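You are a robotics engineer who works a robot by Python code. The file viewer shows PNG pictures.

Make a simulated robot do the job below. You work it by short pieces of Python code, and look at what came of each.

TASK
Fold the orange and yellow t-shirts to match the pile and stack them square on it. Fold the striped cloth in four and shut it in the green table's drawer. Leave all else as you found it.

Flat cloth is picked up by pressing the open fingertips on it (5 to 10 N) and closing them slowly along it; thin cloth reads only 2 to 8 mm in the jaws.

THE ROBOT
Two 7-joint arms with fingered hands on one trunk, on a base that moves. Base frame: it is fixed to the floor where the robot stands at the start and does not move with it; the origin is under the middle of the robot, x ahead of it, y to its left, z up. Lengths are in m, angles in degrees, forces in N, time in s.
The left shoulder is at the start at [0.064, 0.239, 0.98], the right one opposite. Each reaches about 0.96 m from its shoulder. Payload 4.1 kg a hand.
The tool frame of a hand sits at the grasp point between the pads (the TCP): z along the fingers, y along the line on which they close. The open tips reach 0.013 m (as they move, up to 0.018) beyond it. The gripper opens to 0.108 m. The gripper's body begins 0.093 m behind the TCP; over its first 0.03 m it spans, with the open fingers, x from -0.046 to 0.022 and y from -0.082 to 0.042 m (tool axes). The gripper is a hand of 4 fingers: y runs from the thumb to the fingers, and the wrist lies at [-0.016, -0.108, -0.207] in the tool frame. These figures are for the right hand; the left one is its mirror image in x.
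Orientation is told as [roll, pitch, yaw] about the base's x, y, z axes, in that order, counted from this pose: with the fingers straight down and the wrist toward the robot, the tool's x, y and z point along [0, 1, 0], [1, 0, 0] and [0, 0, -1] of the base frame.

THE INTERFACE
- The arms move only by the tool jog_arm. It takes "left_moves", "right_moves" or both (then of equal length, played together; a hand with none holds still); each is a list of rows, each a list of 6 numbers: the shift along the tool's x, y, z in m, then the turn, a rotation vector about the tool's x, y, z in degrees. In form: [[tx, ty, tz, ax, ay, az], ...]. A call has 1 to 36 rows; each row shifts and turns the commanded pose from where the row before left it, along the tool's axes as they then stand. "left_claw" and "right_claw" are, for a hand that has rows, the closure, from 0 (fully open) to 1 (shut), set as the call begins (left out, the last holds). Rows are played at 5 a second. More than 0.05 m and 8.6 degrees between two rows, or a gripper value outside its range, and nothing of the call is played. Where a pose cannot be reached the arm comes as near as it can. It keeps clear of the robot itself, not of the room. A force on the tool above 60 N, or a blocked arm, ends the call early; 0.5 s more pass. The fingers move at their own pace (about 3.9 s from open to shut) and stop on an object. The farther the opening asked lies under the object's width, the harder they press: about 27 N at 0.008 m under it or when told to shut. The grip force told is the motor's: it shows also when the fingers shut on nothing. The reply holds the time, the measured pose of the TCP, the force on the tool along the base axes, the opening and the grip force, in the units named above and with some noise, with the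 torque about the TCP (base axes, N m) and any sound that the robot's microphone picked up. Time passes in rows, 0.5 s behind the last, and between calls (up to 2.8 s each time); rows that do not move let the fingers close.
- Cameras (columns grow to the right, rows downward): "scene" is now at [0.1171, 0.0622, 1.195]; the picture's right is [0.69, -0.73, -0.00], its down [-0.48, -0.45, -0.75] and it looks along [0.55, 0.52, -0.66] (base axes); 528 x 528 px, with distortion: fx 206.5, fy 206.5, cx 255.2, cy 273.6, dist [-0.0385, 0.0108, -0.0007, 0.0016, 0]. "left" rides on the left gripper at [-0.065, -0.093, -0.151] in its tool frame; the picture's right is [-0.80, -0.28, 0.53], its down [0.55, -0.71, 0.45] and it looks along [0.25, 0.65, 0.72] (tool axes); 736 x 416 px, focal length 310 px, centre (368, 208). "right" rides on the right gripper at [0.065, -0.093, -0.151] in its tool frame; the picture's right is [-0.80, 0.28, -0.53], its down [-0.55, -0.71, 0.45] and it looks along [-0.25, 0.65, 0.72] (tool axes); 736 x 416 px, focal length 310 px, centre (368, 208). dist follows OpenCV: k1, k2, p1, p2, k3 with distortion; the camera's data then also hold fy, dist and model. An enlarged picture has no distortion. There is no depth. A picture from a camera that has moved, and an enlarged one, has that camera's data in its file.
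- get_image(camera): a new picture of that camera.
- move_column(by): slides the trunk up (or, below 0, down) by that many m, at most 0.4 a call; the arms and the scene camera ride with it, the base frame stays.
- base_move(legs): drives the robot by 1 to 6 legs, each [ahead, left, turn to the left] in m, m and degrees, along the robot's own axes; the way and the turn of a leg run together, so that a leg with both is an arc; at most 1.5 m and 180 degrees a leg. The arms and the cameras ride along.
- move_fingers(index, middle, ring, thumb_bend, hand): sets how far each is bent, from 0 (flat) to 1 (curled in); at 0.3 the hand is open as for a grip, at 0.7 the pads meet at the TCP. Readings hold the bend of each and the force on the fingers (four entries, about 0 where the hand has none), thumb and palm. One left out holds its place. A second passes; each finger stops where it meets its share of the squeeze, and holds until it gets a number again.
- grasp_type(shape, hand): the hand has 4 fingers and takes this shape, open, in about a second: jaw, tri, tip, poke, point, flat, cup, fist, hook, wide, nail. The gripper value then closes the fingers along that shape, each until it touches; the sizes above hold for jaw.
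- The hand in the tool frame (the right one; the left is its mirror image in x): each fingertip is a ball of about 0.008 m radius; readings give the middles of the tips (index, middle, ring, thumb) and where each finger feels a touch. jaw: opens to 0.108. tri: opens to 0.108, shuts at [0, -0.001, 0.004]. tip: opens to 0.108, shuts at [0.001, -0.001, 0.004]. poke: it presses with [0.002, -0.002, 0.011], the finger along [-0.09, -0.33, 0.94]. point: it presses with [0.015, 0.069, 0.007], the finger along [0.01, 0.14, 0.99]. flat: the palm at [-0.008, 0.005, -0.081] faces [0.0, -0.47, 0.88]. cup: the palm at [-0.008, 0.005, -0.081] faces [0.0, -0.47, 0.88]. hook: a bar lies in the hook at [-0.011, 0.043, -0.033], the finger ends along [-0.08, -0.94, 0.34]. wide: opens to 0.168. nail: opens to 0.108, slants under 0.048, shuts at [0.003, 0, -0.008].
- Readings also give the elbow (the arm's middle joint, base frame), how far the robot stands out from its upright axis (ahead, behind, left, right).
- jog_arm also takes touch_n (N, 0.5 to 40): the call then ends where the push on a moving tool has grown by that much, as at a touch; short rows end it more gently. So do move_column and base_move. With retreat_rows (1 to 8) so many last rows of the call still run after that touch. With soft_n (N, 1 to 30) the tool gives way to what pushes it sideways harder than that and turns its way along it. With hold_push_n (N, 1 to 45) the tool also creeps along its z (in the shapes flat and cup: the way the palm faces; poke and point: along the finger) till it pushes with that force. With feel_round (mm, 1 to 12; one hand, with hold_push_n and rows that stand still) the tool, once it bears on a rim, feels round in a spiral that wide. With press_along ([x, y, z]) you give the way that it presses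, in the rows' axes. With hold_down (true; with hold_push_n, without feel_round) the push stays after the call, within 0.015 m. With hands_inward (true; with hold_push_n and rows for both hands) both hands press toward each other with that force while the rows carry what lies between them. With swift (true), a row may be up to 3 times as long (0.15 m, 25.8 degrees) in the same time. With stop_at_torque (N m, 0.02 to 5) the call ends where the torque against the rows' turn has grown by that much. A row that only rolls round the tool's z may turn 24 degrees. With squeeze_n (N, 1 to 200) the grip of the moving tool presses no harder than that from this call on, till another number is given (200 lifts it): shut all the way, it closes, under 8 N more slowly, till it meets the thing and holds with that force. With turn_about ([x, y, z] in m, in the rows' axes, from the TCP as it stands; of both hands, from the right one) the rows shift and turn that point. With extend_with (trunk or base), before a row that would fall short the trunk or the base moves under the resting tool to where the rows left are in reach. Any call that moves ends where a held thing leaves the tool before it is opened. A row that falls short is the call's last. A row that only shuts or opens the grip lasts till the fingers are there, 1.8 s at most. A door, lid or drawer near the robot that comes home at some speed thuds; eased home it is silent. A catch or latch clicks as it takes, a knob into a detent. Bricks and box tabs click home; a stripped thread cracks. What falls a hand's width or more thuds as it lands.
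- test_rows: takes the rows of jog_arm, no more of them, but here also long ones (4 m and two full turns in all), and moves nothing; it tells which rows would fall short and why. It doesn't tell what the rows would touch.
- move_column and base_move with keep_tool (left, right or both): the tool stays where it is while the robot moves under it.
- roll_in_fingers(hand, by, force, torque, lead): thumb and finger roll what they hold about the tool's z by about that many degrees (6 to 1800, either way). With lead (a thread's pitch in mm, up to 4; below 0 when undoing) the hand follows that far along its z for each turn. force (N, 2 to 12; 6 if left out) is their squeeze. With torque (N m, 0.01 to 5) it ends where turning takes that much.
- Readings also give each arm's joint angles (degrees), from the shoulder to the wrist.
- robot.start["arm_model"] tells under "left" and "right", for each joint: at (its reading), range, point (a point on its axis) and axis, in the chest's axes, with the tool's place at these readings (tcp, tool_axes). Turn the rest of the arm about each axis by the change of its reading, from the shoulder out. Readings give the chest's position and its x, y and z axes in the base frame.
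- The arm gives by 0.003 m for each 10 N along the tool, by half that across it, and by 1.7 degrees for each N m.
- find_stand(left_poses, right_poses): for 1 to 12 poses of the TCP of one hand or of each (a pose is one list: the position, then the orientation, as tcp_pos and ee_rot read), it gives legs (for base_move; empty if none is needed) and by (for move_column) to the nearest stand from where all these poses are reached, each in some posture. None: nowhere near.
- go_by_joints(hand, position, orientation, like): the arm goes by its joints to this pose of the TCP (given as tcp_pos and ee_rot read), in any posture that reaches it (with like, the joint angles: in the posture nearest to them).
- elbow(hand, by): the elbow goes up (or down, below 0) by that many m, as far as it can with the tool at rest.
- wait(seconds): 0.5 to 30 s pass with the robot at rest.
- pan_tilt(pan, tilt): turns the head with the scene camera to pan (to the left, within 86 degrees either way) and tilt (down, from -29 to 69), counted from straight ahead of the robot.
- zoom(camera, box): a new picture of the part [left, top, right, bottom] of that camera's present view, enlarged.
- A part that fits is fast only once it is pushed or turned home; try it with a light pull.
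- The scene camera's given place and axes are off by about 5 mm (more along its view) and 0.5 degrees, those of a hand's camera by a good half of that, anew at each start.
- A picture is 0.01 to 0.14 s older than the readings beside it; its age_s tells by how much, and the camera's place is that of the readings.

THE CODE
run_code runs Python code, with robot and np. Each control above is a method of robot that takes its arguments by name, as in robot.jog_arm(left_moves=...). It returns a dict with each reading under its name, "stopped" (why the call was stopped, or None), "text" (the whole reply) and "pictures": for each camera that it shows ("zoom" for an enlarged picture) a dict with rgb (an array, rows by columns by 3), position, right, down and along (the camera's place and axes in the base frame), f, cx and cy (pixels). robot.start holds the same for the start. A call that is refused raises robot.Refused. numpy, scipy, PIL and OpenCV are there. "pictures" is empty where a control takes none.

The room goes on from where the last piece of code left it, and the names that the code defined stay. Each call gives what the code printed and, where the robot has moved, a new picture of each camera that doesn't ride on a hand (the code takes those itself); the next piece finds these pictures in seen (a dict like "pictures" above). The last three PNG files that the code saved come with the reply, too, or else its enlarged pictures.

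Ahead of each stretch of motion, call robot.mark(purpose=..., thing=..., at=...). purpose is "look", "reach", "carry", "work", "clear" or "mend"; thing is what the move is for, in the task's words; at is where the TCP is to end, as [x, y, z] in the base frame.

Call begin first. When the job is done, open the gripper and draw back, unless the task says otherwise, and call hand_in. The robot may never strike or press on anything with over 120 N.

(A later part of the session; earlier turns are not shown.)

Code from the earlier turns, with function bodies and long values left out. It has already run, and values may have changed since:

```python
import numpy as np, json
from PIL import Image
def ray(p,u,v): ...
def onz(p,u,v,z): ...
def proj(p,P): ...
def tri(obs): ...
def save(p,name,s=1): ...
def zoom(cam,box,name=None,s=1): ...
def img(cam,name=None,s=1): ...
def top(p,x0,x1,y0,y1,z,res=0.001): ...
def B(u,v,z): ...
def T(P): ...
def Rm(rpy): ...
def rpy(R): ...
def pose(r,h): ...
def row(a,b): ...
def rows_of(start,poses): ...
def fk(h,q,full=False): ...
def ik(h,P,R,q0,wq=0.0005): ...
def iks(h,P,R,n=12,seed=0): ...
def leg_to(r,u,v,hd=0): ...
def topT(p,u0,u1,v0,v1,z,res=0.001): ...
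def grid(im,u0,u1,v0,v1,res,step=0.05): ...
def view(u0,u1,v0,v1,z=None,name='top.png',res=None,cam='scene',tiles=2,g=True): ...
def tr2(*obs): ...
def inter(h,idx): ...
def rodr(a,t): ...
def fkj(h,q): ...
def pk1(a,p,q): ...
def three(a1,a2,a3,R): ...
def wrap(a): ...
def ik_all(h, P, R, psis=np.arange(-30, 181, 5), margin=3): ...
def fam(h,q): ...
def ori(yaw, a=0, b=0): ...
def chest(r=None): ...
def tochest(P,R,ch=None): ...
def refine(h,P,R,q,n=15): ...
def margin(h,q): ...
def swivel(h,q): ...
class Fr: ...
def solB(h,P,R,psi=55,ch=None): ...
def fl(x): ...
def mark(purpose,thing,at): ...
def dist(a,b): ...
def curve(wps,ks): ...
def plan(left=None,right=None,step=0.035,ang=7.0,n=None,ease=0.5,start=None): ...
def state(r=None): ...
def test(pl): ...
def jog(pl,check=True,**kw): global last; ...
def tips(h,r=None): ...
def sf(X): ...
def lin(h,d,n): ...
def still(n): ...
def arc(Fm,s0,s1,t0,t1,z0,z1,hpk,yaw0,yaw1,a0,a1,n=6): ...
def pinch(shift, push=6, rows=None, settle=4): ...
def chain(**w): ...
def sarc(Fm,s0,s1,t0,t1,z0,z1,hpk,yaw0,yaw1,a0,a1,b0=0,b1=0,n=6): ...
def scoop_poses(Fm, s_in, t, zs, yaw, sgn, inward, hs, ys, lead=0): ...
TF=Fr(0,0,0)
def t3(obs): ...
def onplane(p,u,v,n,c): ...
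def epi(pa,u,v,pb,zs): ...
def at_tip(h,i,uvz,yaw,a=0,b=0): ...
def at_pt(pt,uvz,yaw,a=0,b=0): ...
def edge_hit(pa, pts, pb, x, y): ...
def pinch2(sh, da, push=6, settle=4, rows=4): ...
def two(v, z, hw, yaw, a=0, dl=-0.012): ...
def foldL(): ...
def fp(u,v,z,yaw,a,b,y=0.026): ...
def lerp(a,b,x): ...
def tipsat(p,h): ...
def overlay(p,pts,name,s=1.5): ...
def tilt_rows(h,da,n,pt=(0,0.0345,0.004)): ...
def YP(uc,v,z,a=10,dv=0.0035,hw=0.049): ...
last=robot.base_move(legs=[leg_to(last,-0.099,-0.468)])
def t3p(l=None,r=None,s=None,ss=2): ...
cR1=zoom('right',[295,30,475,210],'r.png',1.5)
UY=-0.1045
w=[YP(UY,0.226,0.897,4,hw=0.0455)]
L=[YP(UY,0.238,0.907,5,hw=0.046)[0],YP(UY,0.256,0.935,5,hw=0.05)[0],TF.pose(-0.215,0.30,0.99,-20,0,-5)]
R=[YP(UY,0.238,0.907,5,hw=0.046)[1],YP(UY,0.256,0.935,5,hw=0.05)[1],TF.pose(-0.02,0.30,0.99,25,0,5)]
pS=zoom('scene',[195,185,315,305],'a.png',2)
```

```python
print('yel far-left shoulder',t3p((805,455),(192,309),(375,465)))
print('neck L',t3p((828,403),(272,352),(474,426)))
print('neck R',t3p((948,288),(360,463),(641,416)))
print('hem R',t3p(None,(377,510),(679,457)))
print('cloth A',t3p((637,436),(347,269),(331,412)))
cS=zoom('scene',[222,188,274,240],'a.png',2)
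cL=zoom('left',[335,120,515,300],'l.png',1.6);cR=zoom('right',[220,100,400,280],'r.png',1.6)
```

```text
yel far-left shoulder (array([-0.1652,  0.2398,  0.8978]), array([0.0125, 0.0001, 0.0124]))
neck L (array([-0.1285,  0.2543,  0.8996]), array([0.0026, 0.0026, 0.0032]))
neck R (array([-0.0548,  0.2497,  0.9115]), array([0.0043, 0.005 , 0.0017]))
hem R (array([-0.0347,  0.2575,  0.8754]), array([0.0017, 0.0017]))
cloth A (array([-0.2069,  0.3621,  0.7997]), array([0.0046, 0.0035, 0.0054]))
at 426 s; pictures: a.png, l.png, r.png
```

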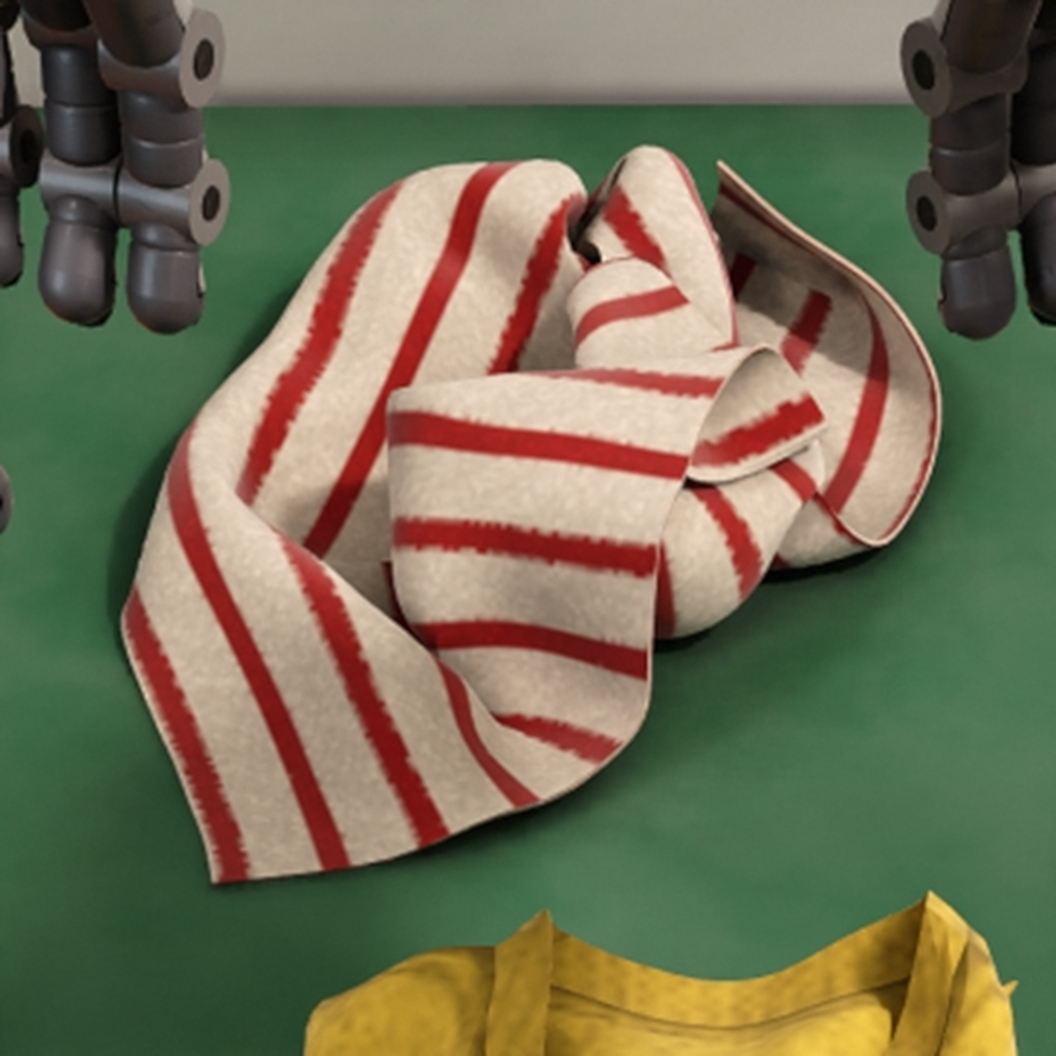

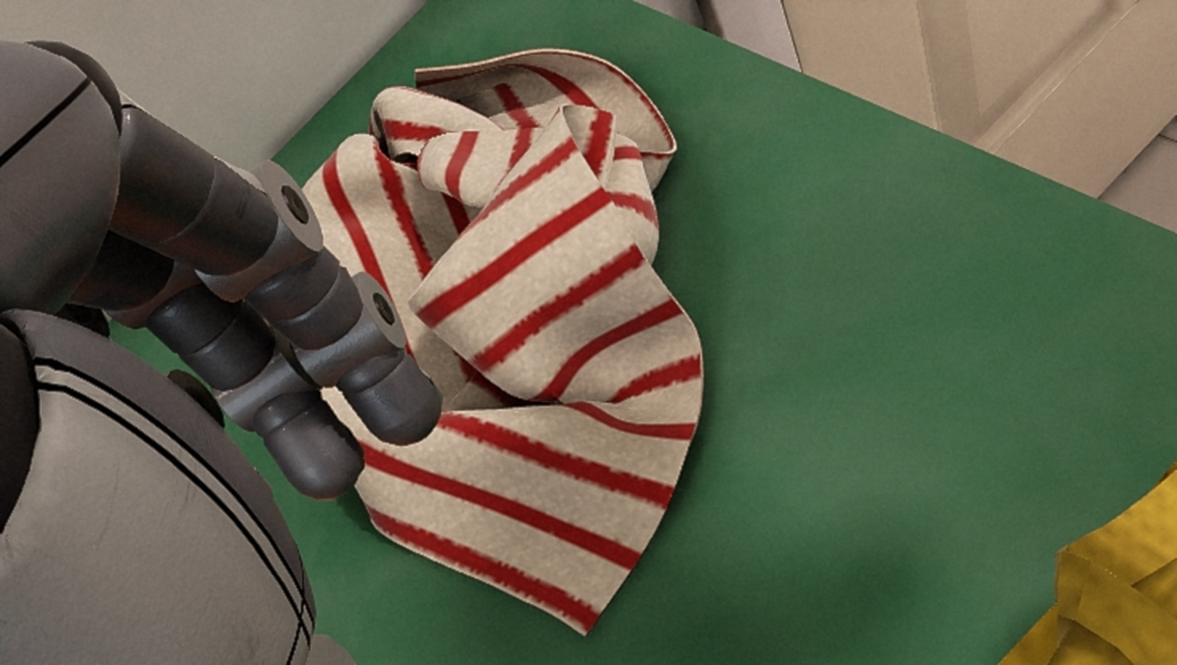

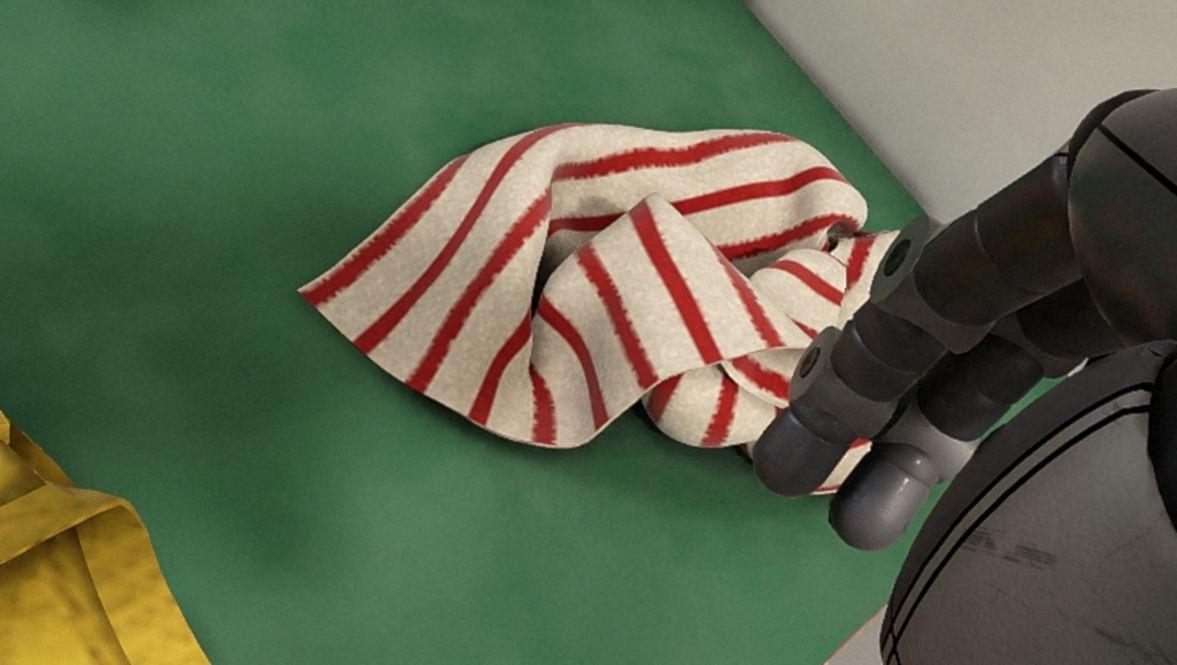

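```python
def tq(**k):
    sc={'cS':2,'cL':1.6,'cR':1.6,'cL1':1.5,'cR1':1.5}
    return t3([(globals()[n],x/sc[n],y/sc[n]) for n,(x,y) in k.items()])
print('A',tq(cS=(212,882),cL=(586,634),cR=(299,291),cR1=(290,357)))
print('s1',tq(cS=(233,880),cL=(595,620),cR=(311,300),cR1=(304,362)))
print('s2',tq(cS=(337,868),cL=(636,561),cR=(362,347),cR1=(354,397)))
print('s3',tq(cS=(433,842),cL=(669,496),cR=(416,387),cR1=(409,423)))
print('s4',tq(cS=(526,803),cL=(693,431),cR=(477,421),cR1=(466,443)))
print('s5',tq(cS=(612,752),cL=(699,366),cR=(543,443),cR1=(523,452)))
print('s6',tq(cS=(648,665),cL=(676,305),cR=(602,424),cR1=(572,428)))
print('s7',tq(cS=(658,560),cL=(640,255),cR=(649,384),cR1=(613,383)))
print('s8',tq(cS=(687,466),cL=(606,196),cR=(713,361),cR1=(665,352)))
print('s9',tq(cS=(722,385),cL=(571,143),cR=(774,343),cR1=(712,328)))
print('apex',tq(cS=(765,347),cL=(565,107),cL1=(612,183),cR1=(738,328)))
print('s11',tq(cS=(815,405),cL=(604,112),cL1=(660,197),cR1=(742,376)))
print('B',tq(cS=(828,430),cL=(614,113),cL1=(671,201),cR1=(740,389)))
print('s11 inner',tq(cS=(697,457),cR=(738,362),cR1=(677,355)))
print('C',tq(cS=(720,161),cL=(416,69),cL1=(513,129),cR1=(797,248)))
print('edgeA',tq(cS=(122,622),cL=(372,522),cR=(452,159)))
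zoom('scene',[250,196,270,216],'a.png',2)
zoom('left',[400,130,460,190],'l.png',1.6)
p=cR1;Image.fromarray(p['rgb']).crop((400,170,560,310)).resize((960,840),Image.LANCZOS).save('r.png')
```

```text
A (array([-0.207 ,  0.3635,  0.7987]), array([0.0058, 0.0052, 0.0028, 0.0027]))
s1 (array([-0.2019,  0.3646,  0.7992]), array([0.0059, 0.0054, 0.0028, 0.0033]))
s2 (array([-0.1786,  0.3677,  0.7998]), array([0.0052, 0.0051, 0.0031, 0.0026]))
s3 (array([-0.1559,  0.3723,  0.8039]), array([0.0053, 0.0045, 0.003 , 0.0026]))
s4 (array([-0.1344,  0.3797,  0.8083]), array([0.0052, 0.0044, 0.0032, 0.0025]))
s5 (array([-0.1155,  0.3924,  0.8117]), array([0.0042, 0.0041, 0.003 , 0.002 ]))
s6 (array([-0.1068,  0.4057,  0.8261]), array([0.0043, 0.0039, 0.003 , 0.002 ]))
s7 (array([-0.105 ,  0.4154,  0.8479]), array([0.0041, 0.0045, 0.0029, 0.0018]))
s8 (array([-0.0979,  0.4333,  0.8595]), array([0.0045, 0.0045, 0.0028, 0.0019]))
s9 (array([-0.0904,  0.4548,  0.8651]), array([0.0038, 0.0039, 0.0021, 0.0018]))
apex (array([-0.0815,  0.4623,  0.8673]), array([0.0047, 0.0012, 0.004 , 0.0004]))
s11 (array([-0.069 ,  0.463 ,  0.8505]), array([0.0047, 0.0012, 0.0042, 0.0014]))
B (array([-0.0659,  0.4633,  0.845 ]), array([0.0034, 0.0005, 0.0033, 0.0012]))
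s11 inner (array([-0.0958,  0.4619,  0.84  ]), array([0.0034, 0.001 , 0.003 ]))
C (array([-0.088 ,  0.5657,  0.8425]), array([0.0063, 0.0027, 0.0041, 0.004 ]))
edgeA (array([-0.2348,  0.4498,  0.8003]), array([0.0048, 0.0032, 0.0018]))
at 426 s; pictures: a.png, l.png, r.png
```

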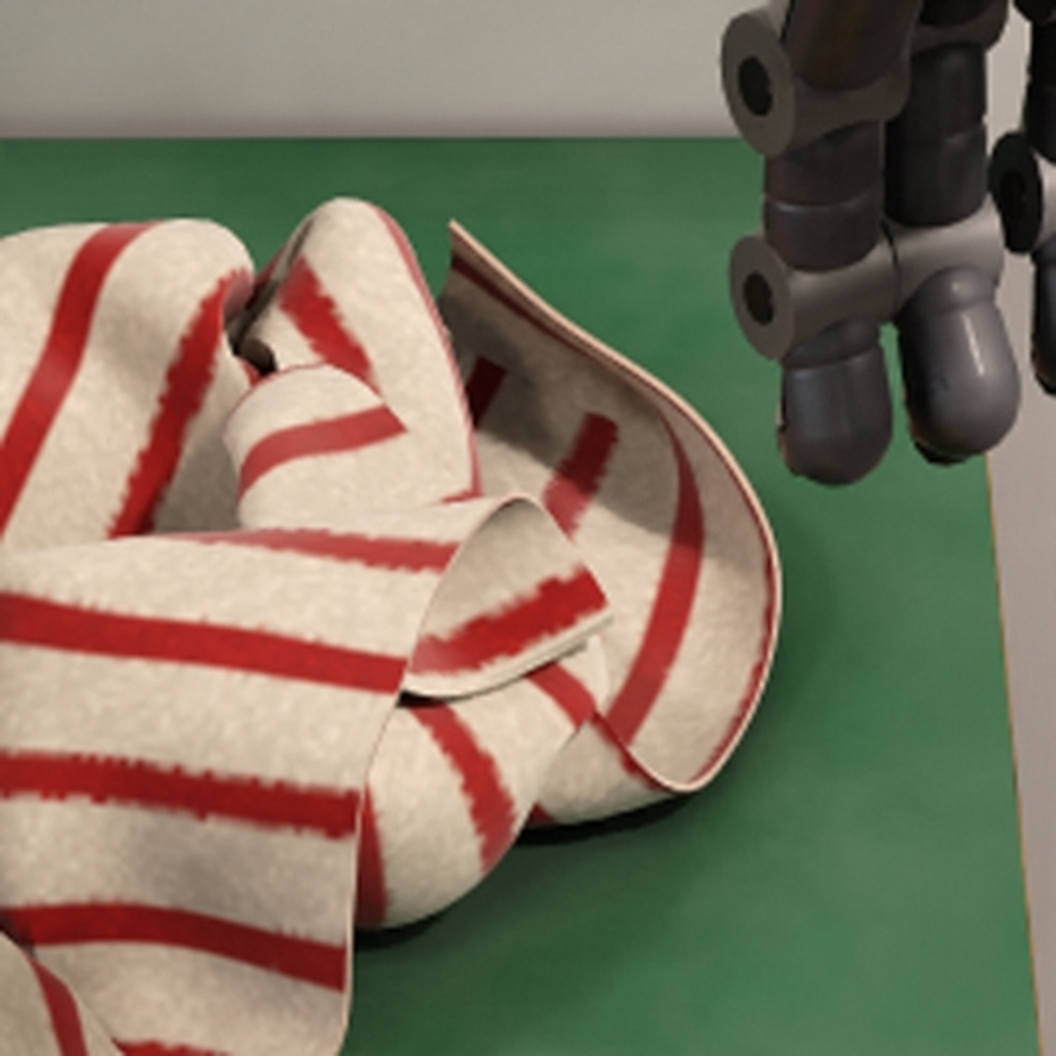

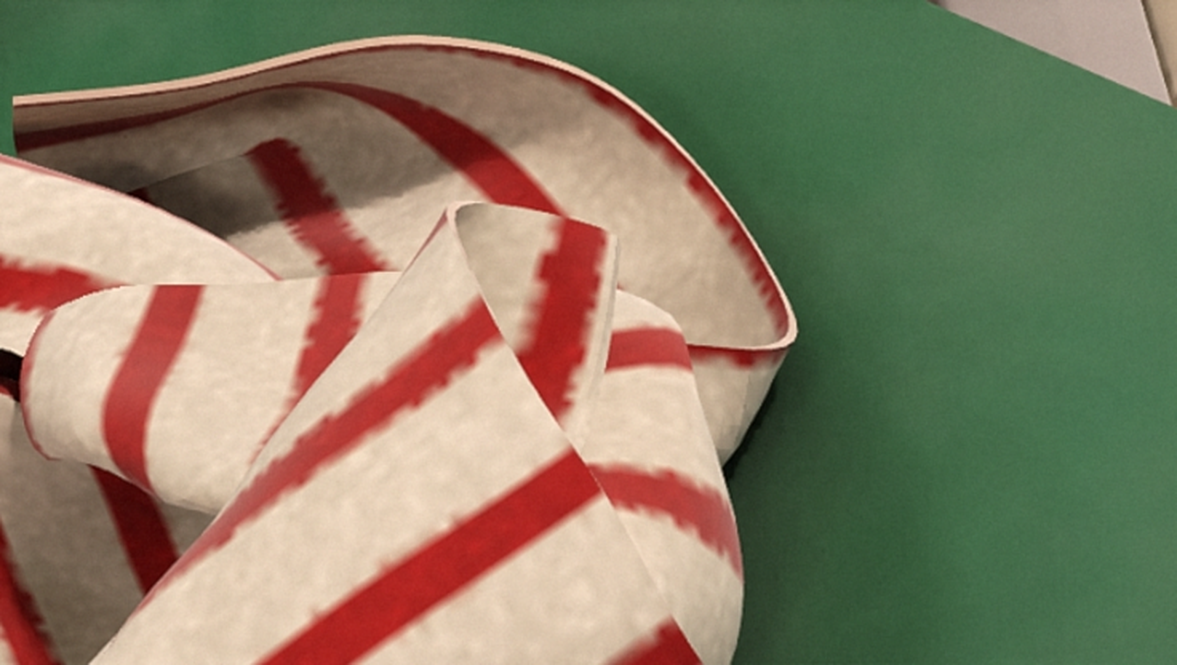

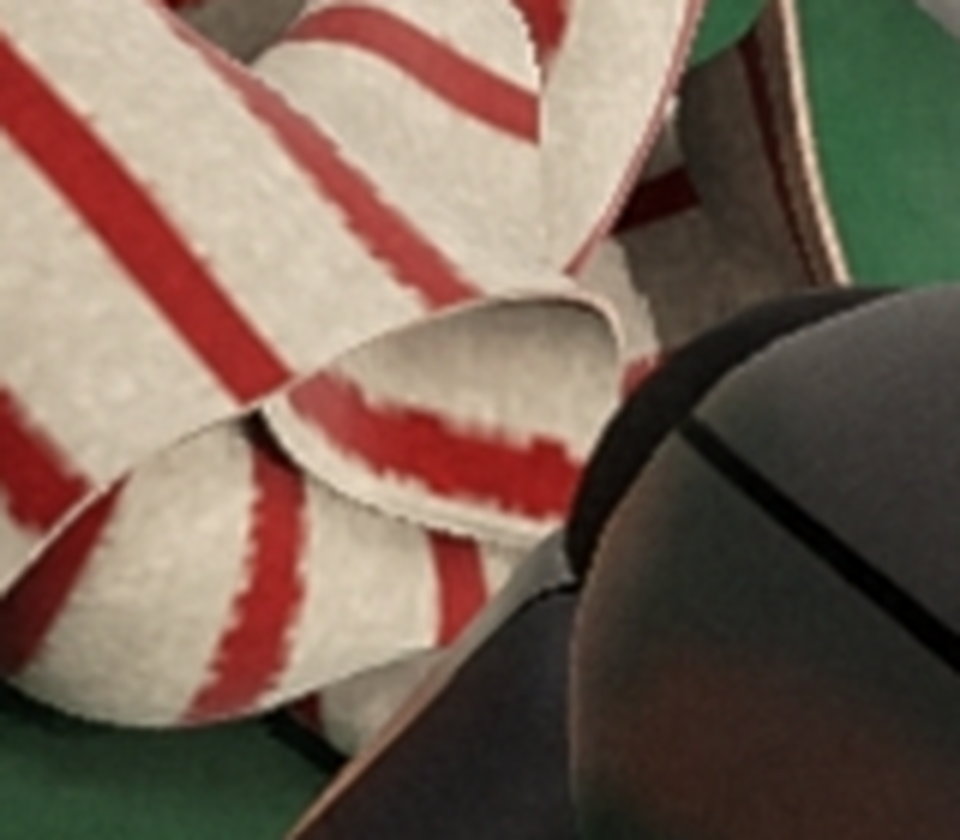

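```python
mark('reach','striped cloth',TF.pose(-0.073,0.463,0.853,5,-5,45))
last=robot.base_move(legs=[leg_to(last,-0.135,-0.335)]);state()
PA=TF.pose(-0.19,0.39,0.812,-25,-1,0);PB=TF.pose(-0.073,0.463,0.853,5,-5,45)
print(chain(left=[TF.pose(-0.2,0.39,0.88,-25,-1,0),PA],right=[TF.pose(-0.04,0.463,0.89,5,-5,45),PB]))
pL=img('left','l.png',1.5);pR=img('right','r.png',1.5);pS=zoom('scene',[220,190,300,270],'a.png',2)
```

```text
L uvz [-0.2477  0.4297  0.9903] yaw -19 a -0 F [1.2, 0.3, 0.1] w 0.048 gf 0.1 ff [0.1, 0.1, 0.0, 0.0, 0.0, 0.0] q [50, 30, -41, 88, 41, -70, 33]
R uvz [-0.0533  0.4327  0.9906] yaw 26 a 0 F [-0.7, 0.3, 0.1] w 0.049 gf 0.1 ff [0.0, 0.0, 0.1, 0.0, 0.0, 0.0] q [70, 42, -77, 88, 58, -47, 46]
t 428.2 stopped None {} chest z 1.2989
2 rows: ok
True
at 428 s; pictures: scene, l.png, r.png, a.png
```

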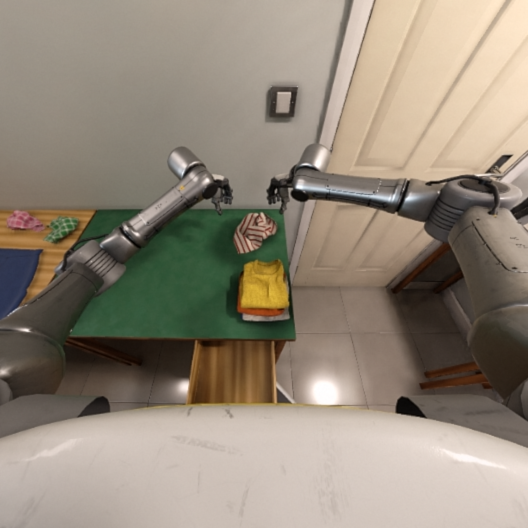

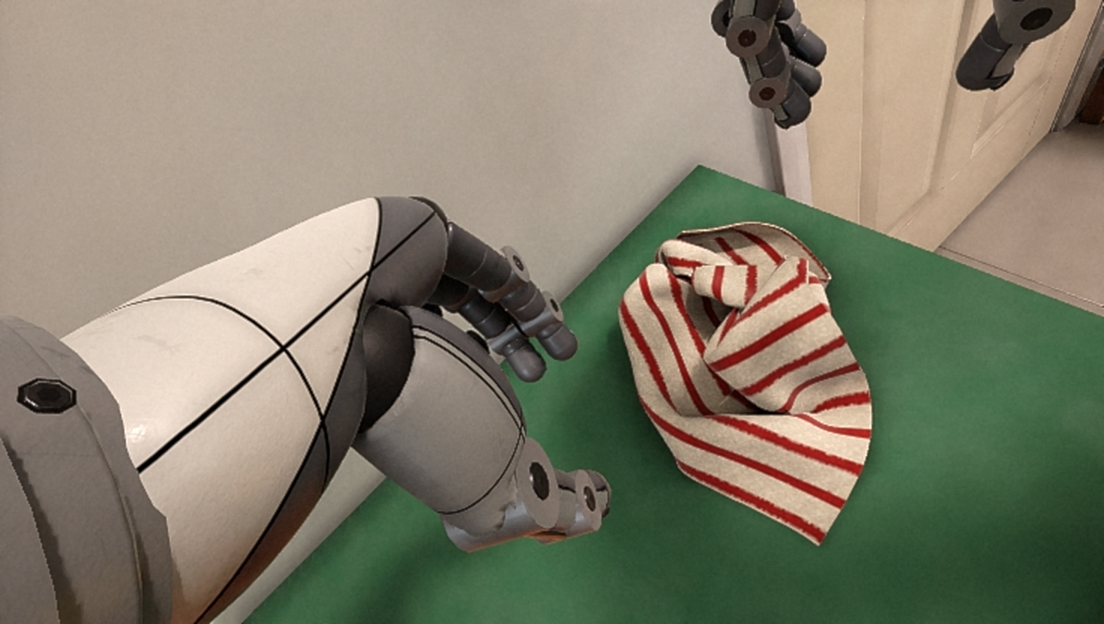

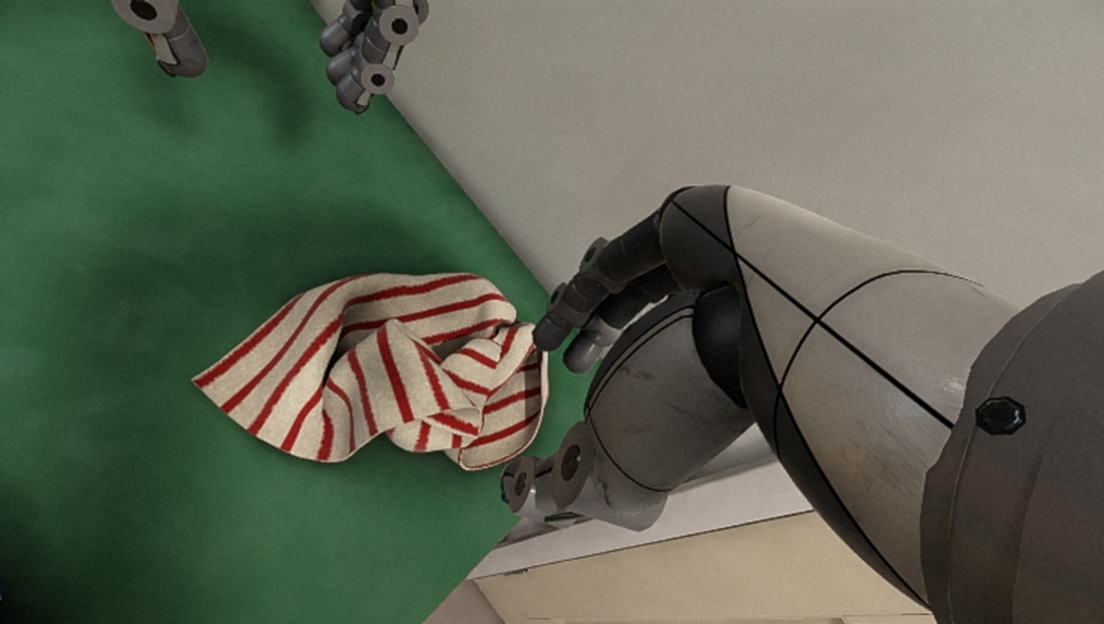

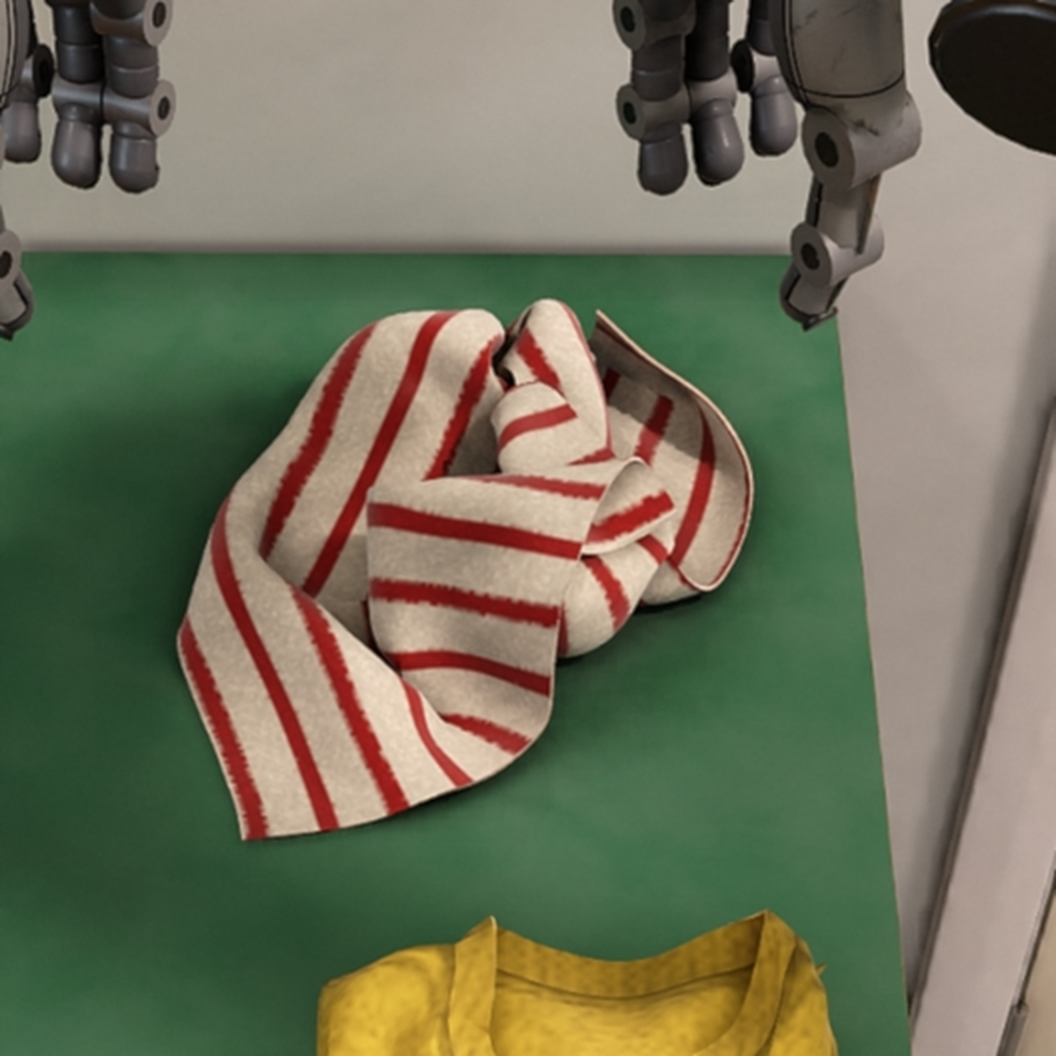

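```python
cR=zoom('right',[250,220,370,320],'r.png',1.6);cL=zoom('left',[450,140,570,230],'l.png',1.6);cS=zoom('scene',[252,212,280,240],'a.png',2)
```

```text
at 428 s; pictures: r.png, l.png, a.png
```

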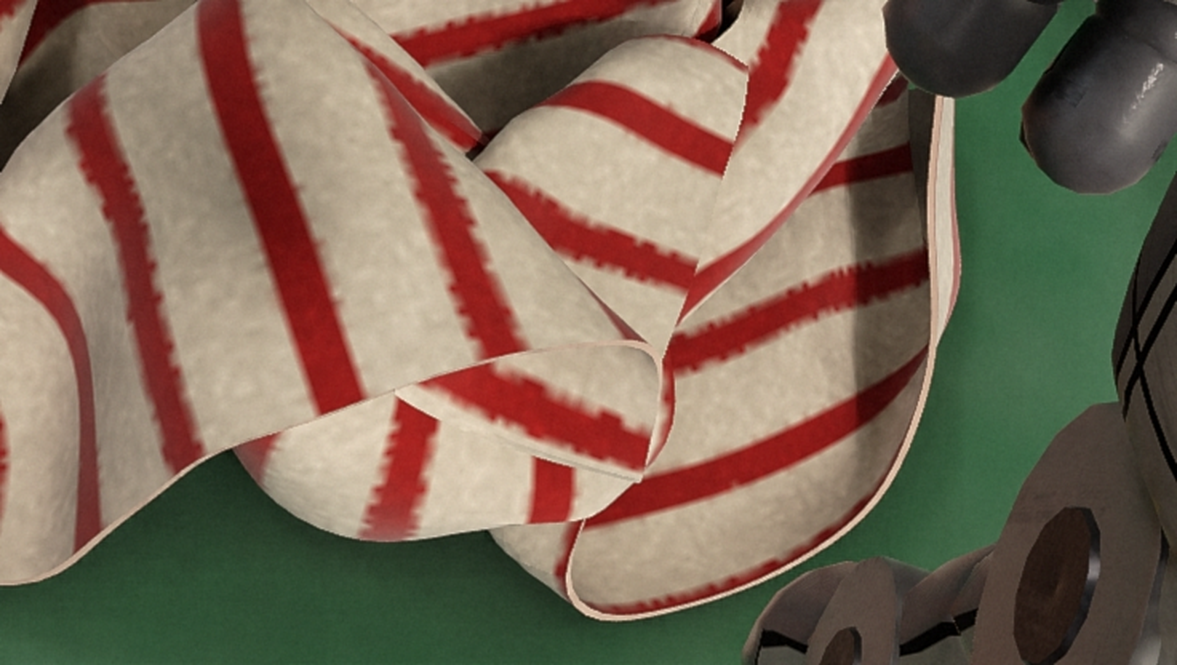

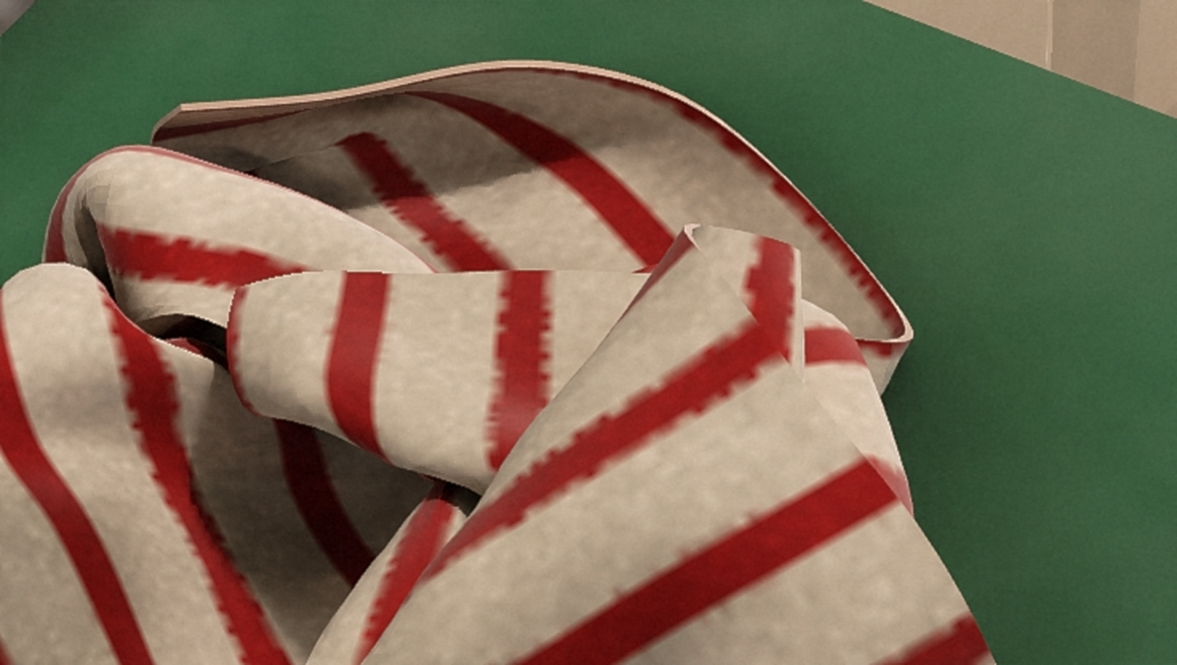

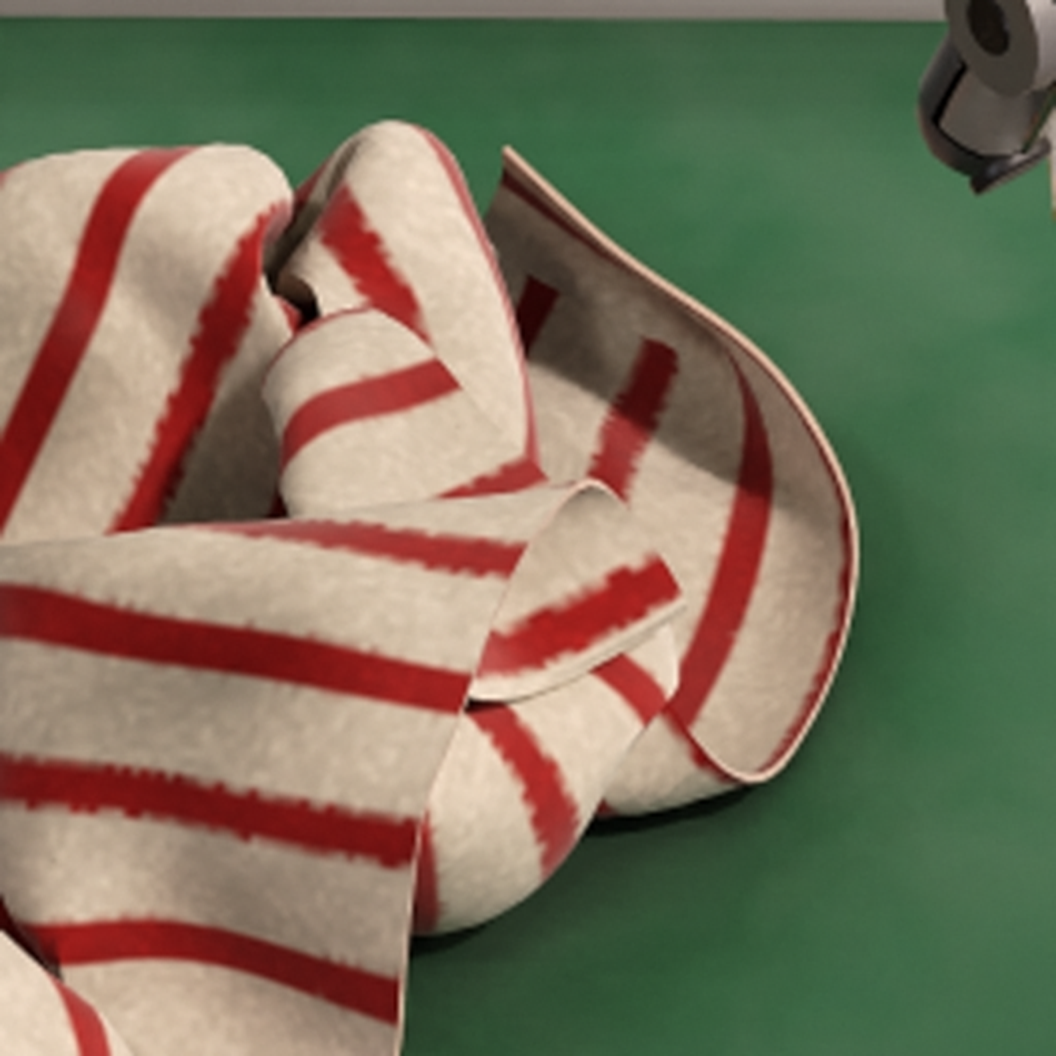

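```python
print('B',tq(cS=(688,607),cL=(801,249),cR=(640,482)),tq(cL=(801,249),cR=(640,482)))
print('s11a',tq(cS=(657,555),cL=(762,237),cR=(652,435)),tq(cL=(762,237),cR=(652,435)))
print('apex',tq(cS=(592,482),cL=(690,226),cR=(643,342)),tq(cL=(690,226),cR=(643,342)))
print('s9',tq(cS=(527,545),cL=(755,318),cR=(525,351)),tq(cL=(755,318),cR=(525,351)))
print('s8',tq(cS=(470,678),cL=(868,459),cR=(362,399)),tq(cL=(868,459),cR=(362,399)))
print('under stripe end',tq(cS=(660,710),cL=(860,345),cR=(548,523)))
print('behind ridge1',tq(cS=(447,372),cL=(366,272),cR=(727,160)))
print('behind ridge2',tq(cS=(538,468),cL=(528,271),cR=(693,275)))
print('bowl rim',tq(cS=(755,780),cL=(910,338),cR=(595,615)))
print('A',t3p((819,546),(191,380),(243,840)),t3p((819,546),(191,380)))
print('A edge',t3p((679,468),(296,296),(178,645)),'s3',t3p((862,468),(251,432),(399,811)))
```

```text
B (array([-0.064 ,  0.4711,  0.841 ]), array([0.0024, 0.0029, 0.0034])) (array([-0.0617,  0.4728,  0.8369]), array([0.0027, 0.0027]))
s11a (array([-0.0688,  0.4733,  0.8489]), array([0.0027, 0.0034, 0.0039])) (array([-0.0662,  0.4755,  0.8438]), array([0.0031, 0.0031]))
apex (array([-0.0795,  0.4749,  0.8623]), array([0.0023, 0.0029, 0.0032])) (array([-0.0777,  0.4762,  0.8593]), array([0.0027, 0.0027]))
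s9 (array([-0.0891,  0.4575,  0.8658]), array([0.0028, 0.0031, 0.0035])) (array([-0.0869,  0.459 ,  0.8618]), array([0.0027, 0.0027]))
s8 (array([-0.0974,  0.4361,  0.8609]), array([0.0029, 0.003 , 0.0036])) (array([-0.0954,  0.4371,  0.8578]), array([0.0028, 0.0028]))
under stripe end (array([-0.0681,  0.4595,  0.8311]), array([0.0023, 0.0031, 0.0034]))
behind ridge1 (array([-0.0983,  0.5208,  0.8407]), array([0.0034, 0.0034, 0.0038]))
behind ridge2 (array([-0.0853,  0.5012,  0.84  ]), array([0.0028, 0.0036, 0.0039]))
bowl rim (array([-0.0524,  0.4643,  0.811 ]), array([0.0023, 0.0042, 0.0042]))
A (array([-0.2075,  0.3614,  0.7997]), array([0.0039, 0.0037, 0.0037])) (array([-0.2056,  0.3613,  0.7995]), array([0.0033, 0.0033]))
A edge (array([-0.2343,  0.4484,  0.7996]), array([0.0025, 0.0013, 0.0038])) s3 (array([-0.156 ,  0.3707,  0.8055]), array([0.0037, 0.0035, 0.0038]))
at 428 s; pictures: none, as the robot has not moved
```

```python
PB=at_pt((0,0,0.004),(-0.083,0.468,0.850),8,0,50)
def back(p,d): return (p[0]-p[1][:,2]*d,p[1])
yA=0.026
PA=at_pt((0.002,-yA,0.003),(-0.2025,0.369,0.8125),-32,-1,0)
print(T(PA[0]),T(PB[0]))
mark('reach','striped cloth',PB)
jog(plan(left=[back(PA,0.10),back(PA,0.045)],right=[back(at_pt((0,0,0.004),(-0.083,0.463,0.868),10,0,42),0.07),back(PB,0.03)],step=0.03),left_claw=0.67,right_claw=0.72)
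print(tips('left').round(4),tips('right').round(4))
pL=img('left','l.png',1.5);pR=img('right','r.png',1.5);pS=zoom('scene',[220,190,300,270],'a.png',2)
```

```text
[-0.1871  0.3899  0.816 ] [-0.08    0.4684  0.8526]
9 rows: ok
L uvz [-0.1879  0.3893  0.8605] yaw -32 a -1 F [1.0, 0.7, -1.5] w 0.0355 gf 0.0 ff [0.0, 0.1, 0.0, 0.0, 0.0, 0.1] q [44, 24, -50, 82, 33, -57, 24]
R uvz [-0.0569  0.472   0.8715] yaw 8 a 0 F [-1.1, 0.2, 1.3] w 0.0307 gf 0.1 ff [0.0, 0.0, 0.0, 0.0, 0.0, 0.0] q [53, 27, -50, 51, 104, -32, 8]
t 431.1 stopped None {"left joints allow a turn about the tool's z of": [70.0, -120.0], "right joints allow a turn about the tool's z of": [0.0, 0.0]} chest z 1.2989
[[-0.1671  0.4064  0.8564]
 [-0.1829  0.4152  0.8557]
 [-0.1978  0.4265  0.8604]
 [-0.2027  0.3689  0.8568]] [[-0.0689  0.4925  0.8755]
 [-0.0574  0.4959  0.8614]
 [-0.0419  0.4979  0.8497]
 [-0.0545  0.4498  0.868 ]]
at 431 s; pictures: scene, l.png, r.png, a.png
```

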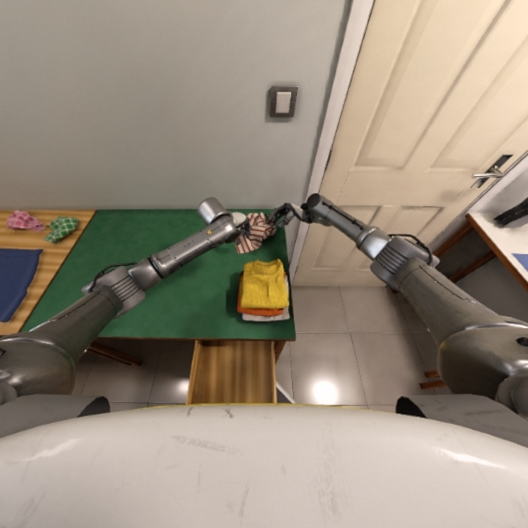

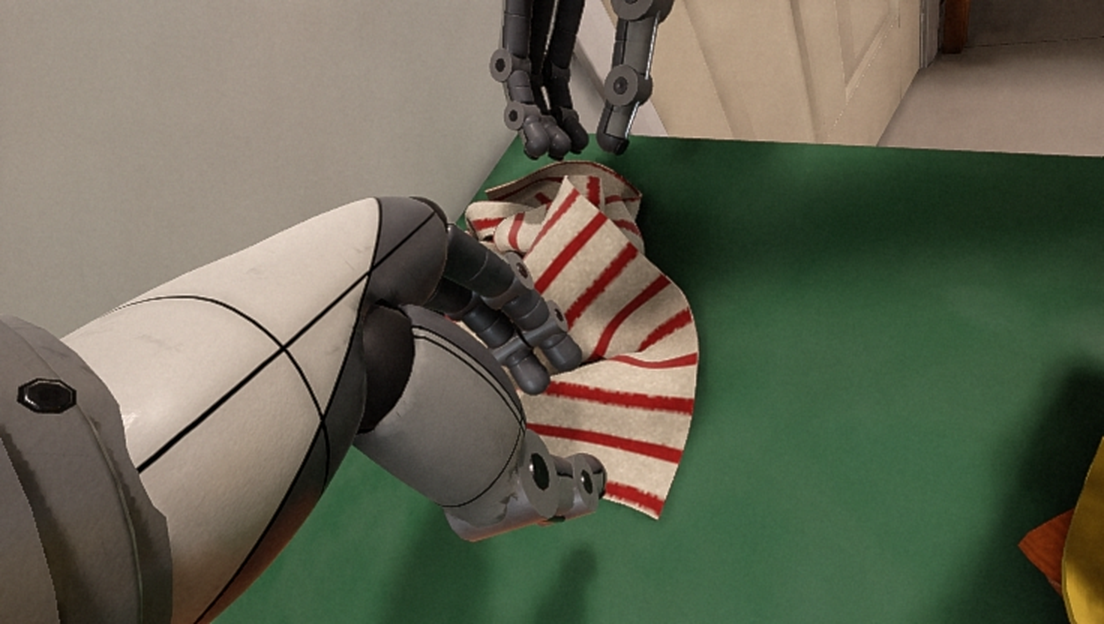

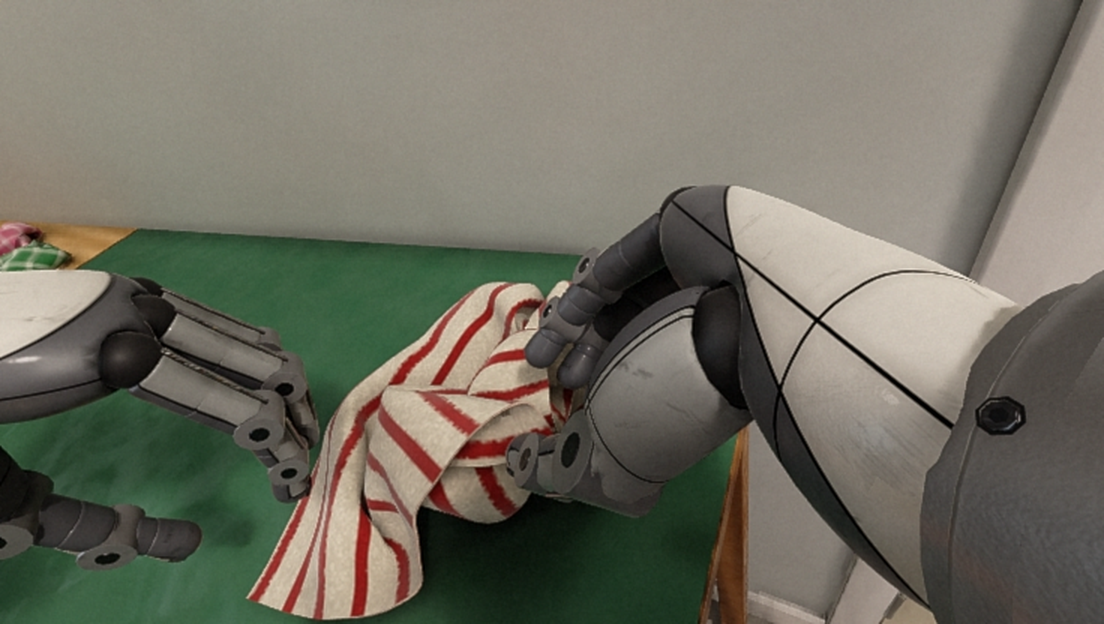

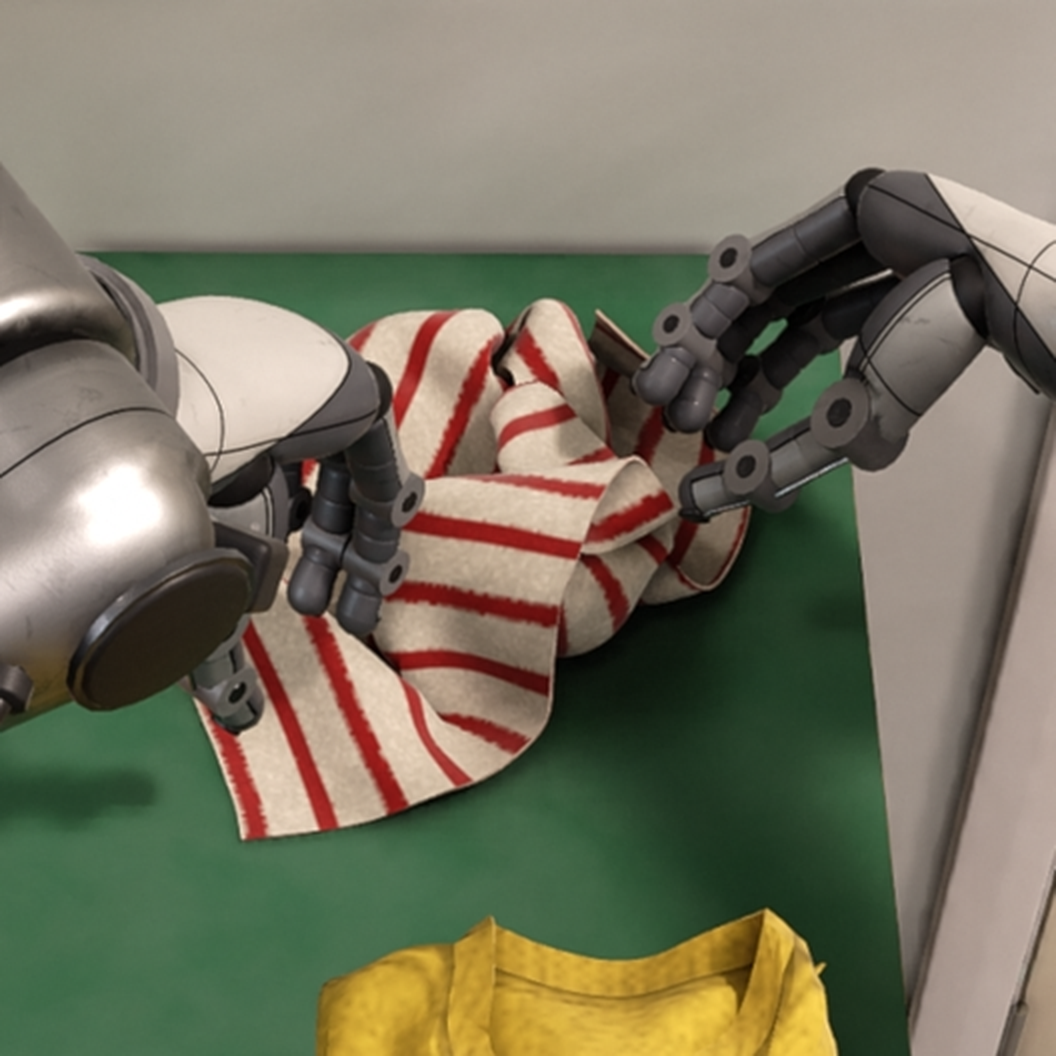

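```python
cR=zoom('right',[280,215,410,335]);cL=zoom('left',[330,70,450,160]);cS=zoom('scene',[255,210,285,240])
tr_=tips('right');goal=[T(PB[0]+PB[1]@np.array(t)) for t in last['right_fingertips']]
pts=list(tr_)+goal+[(-0.065,0.467,0.843),(-0.080,0.468,0.864)]
overlay(cR,pts,'r.png',1.6);overlay(cL,pts,'l.png',1.6);overlay(cS,pts,'a.png',2)
```

```text
at 431 s; pictures: r.png, l.png, a.png
```

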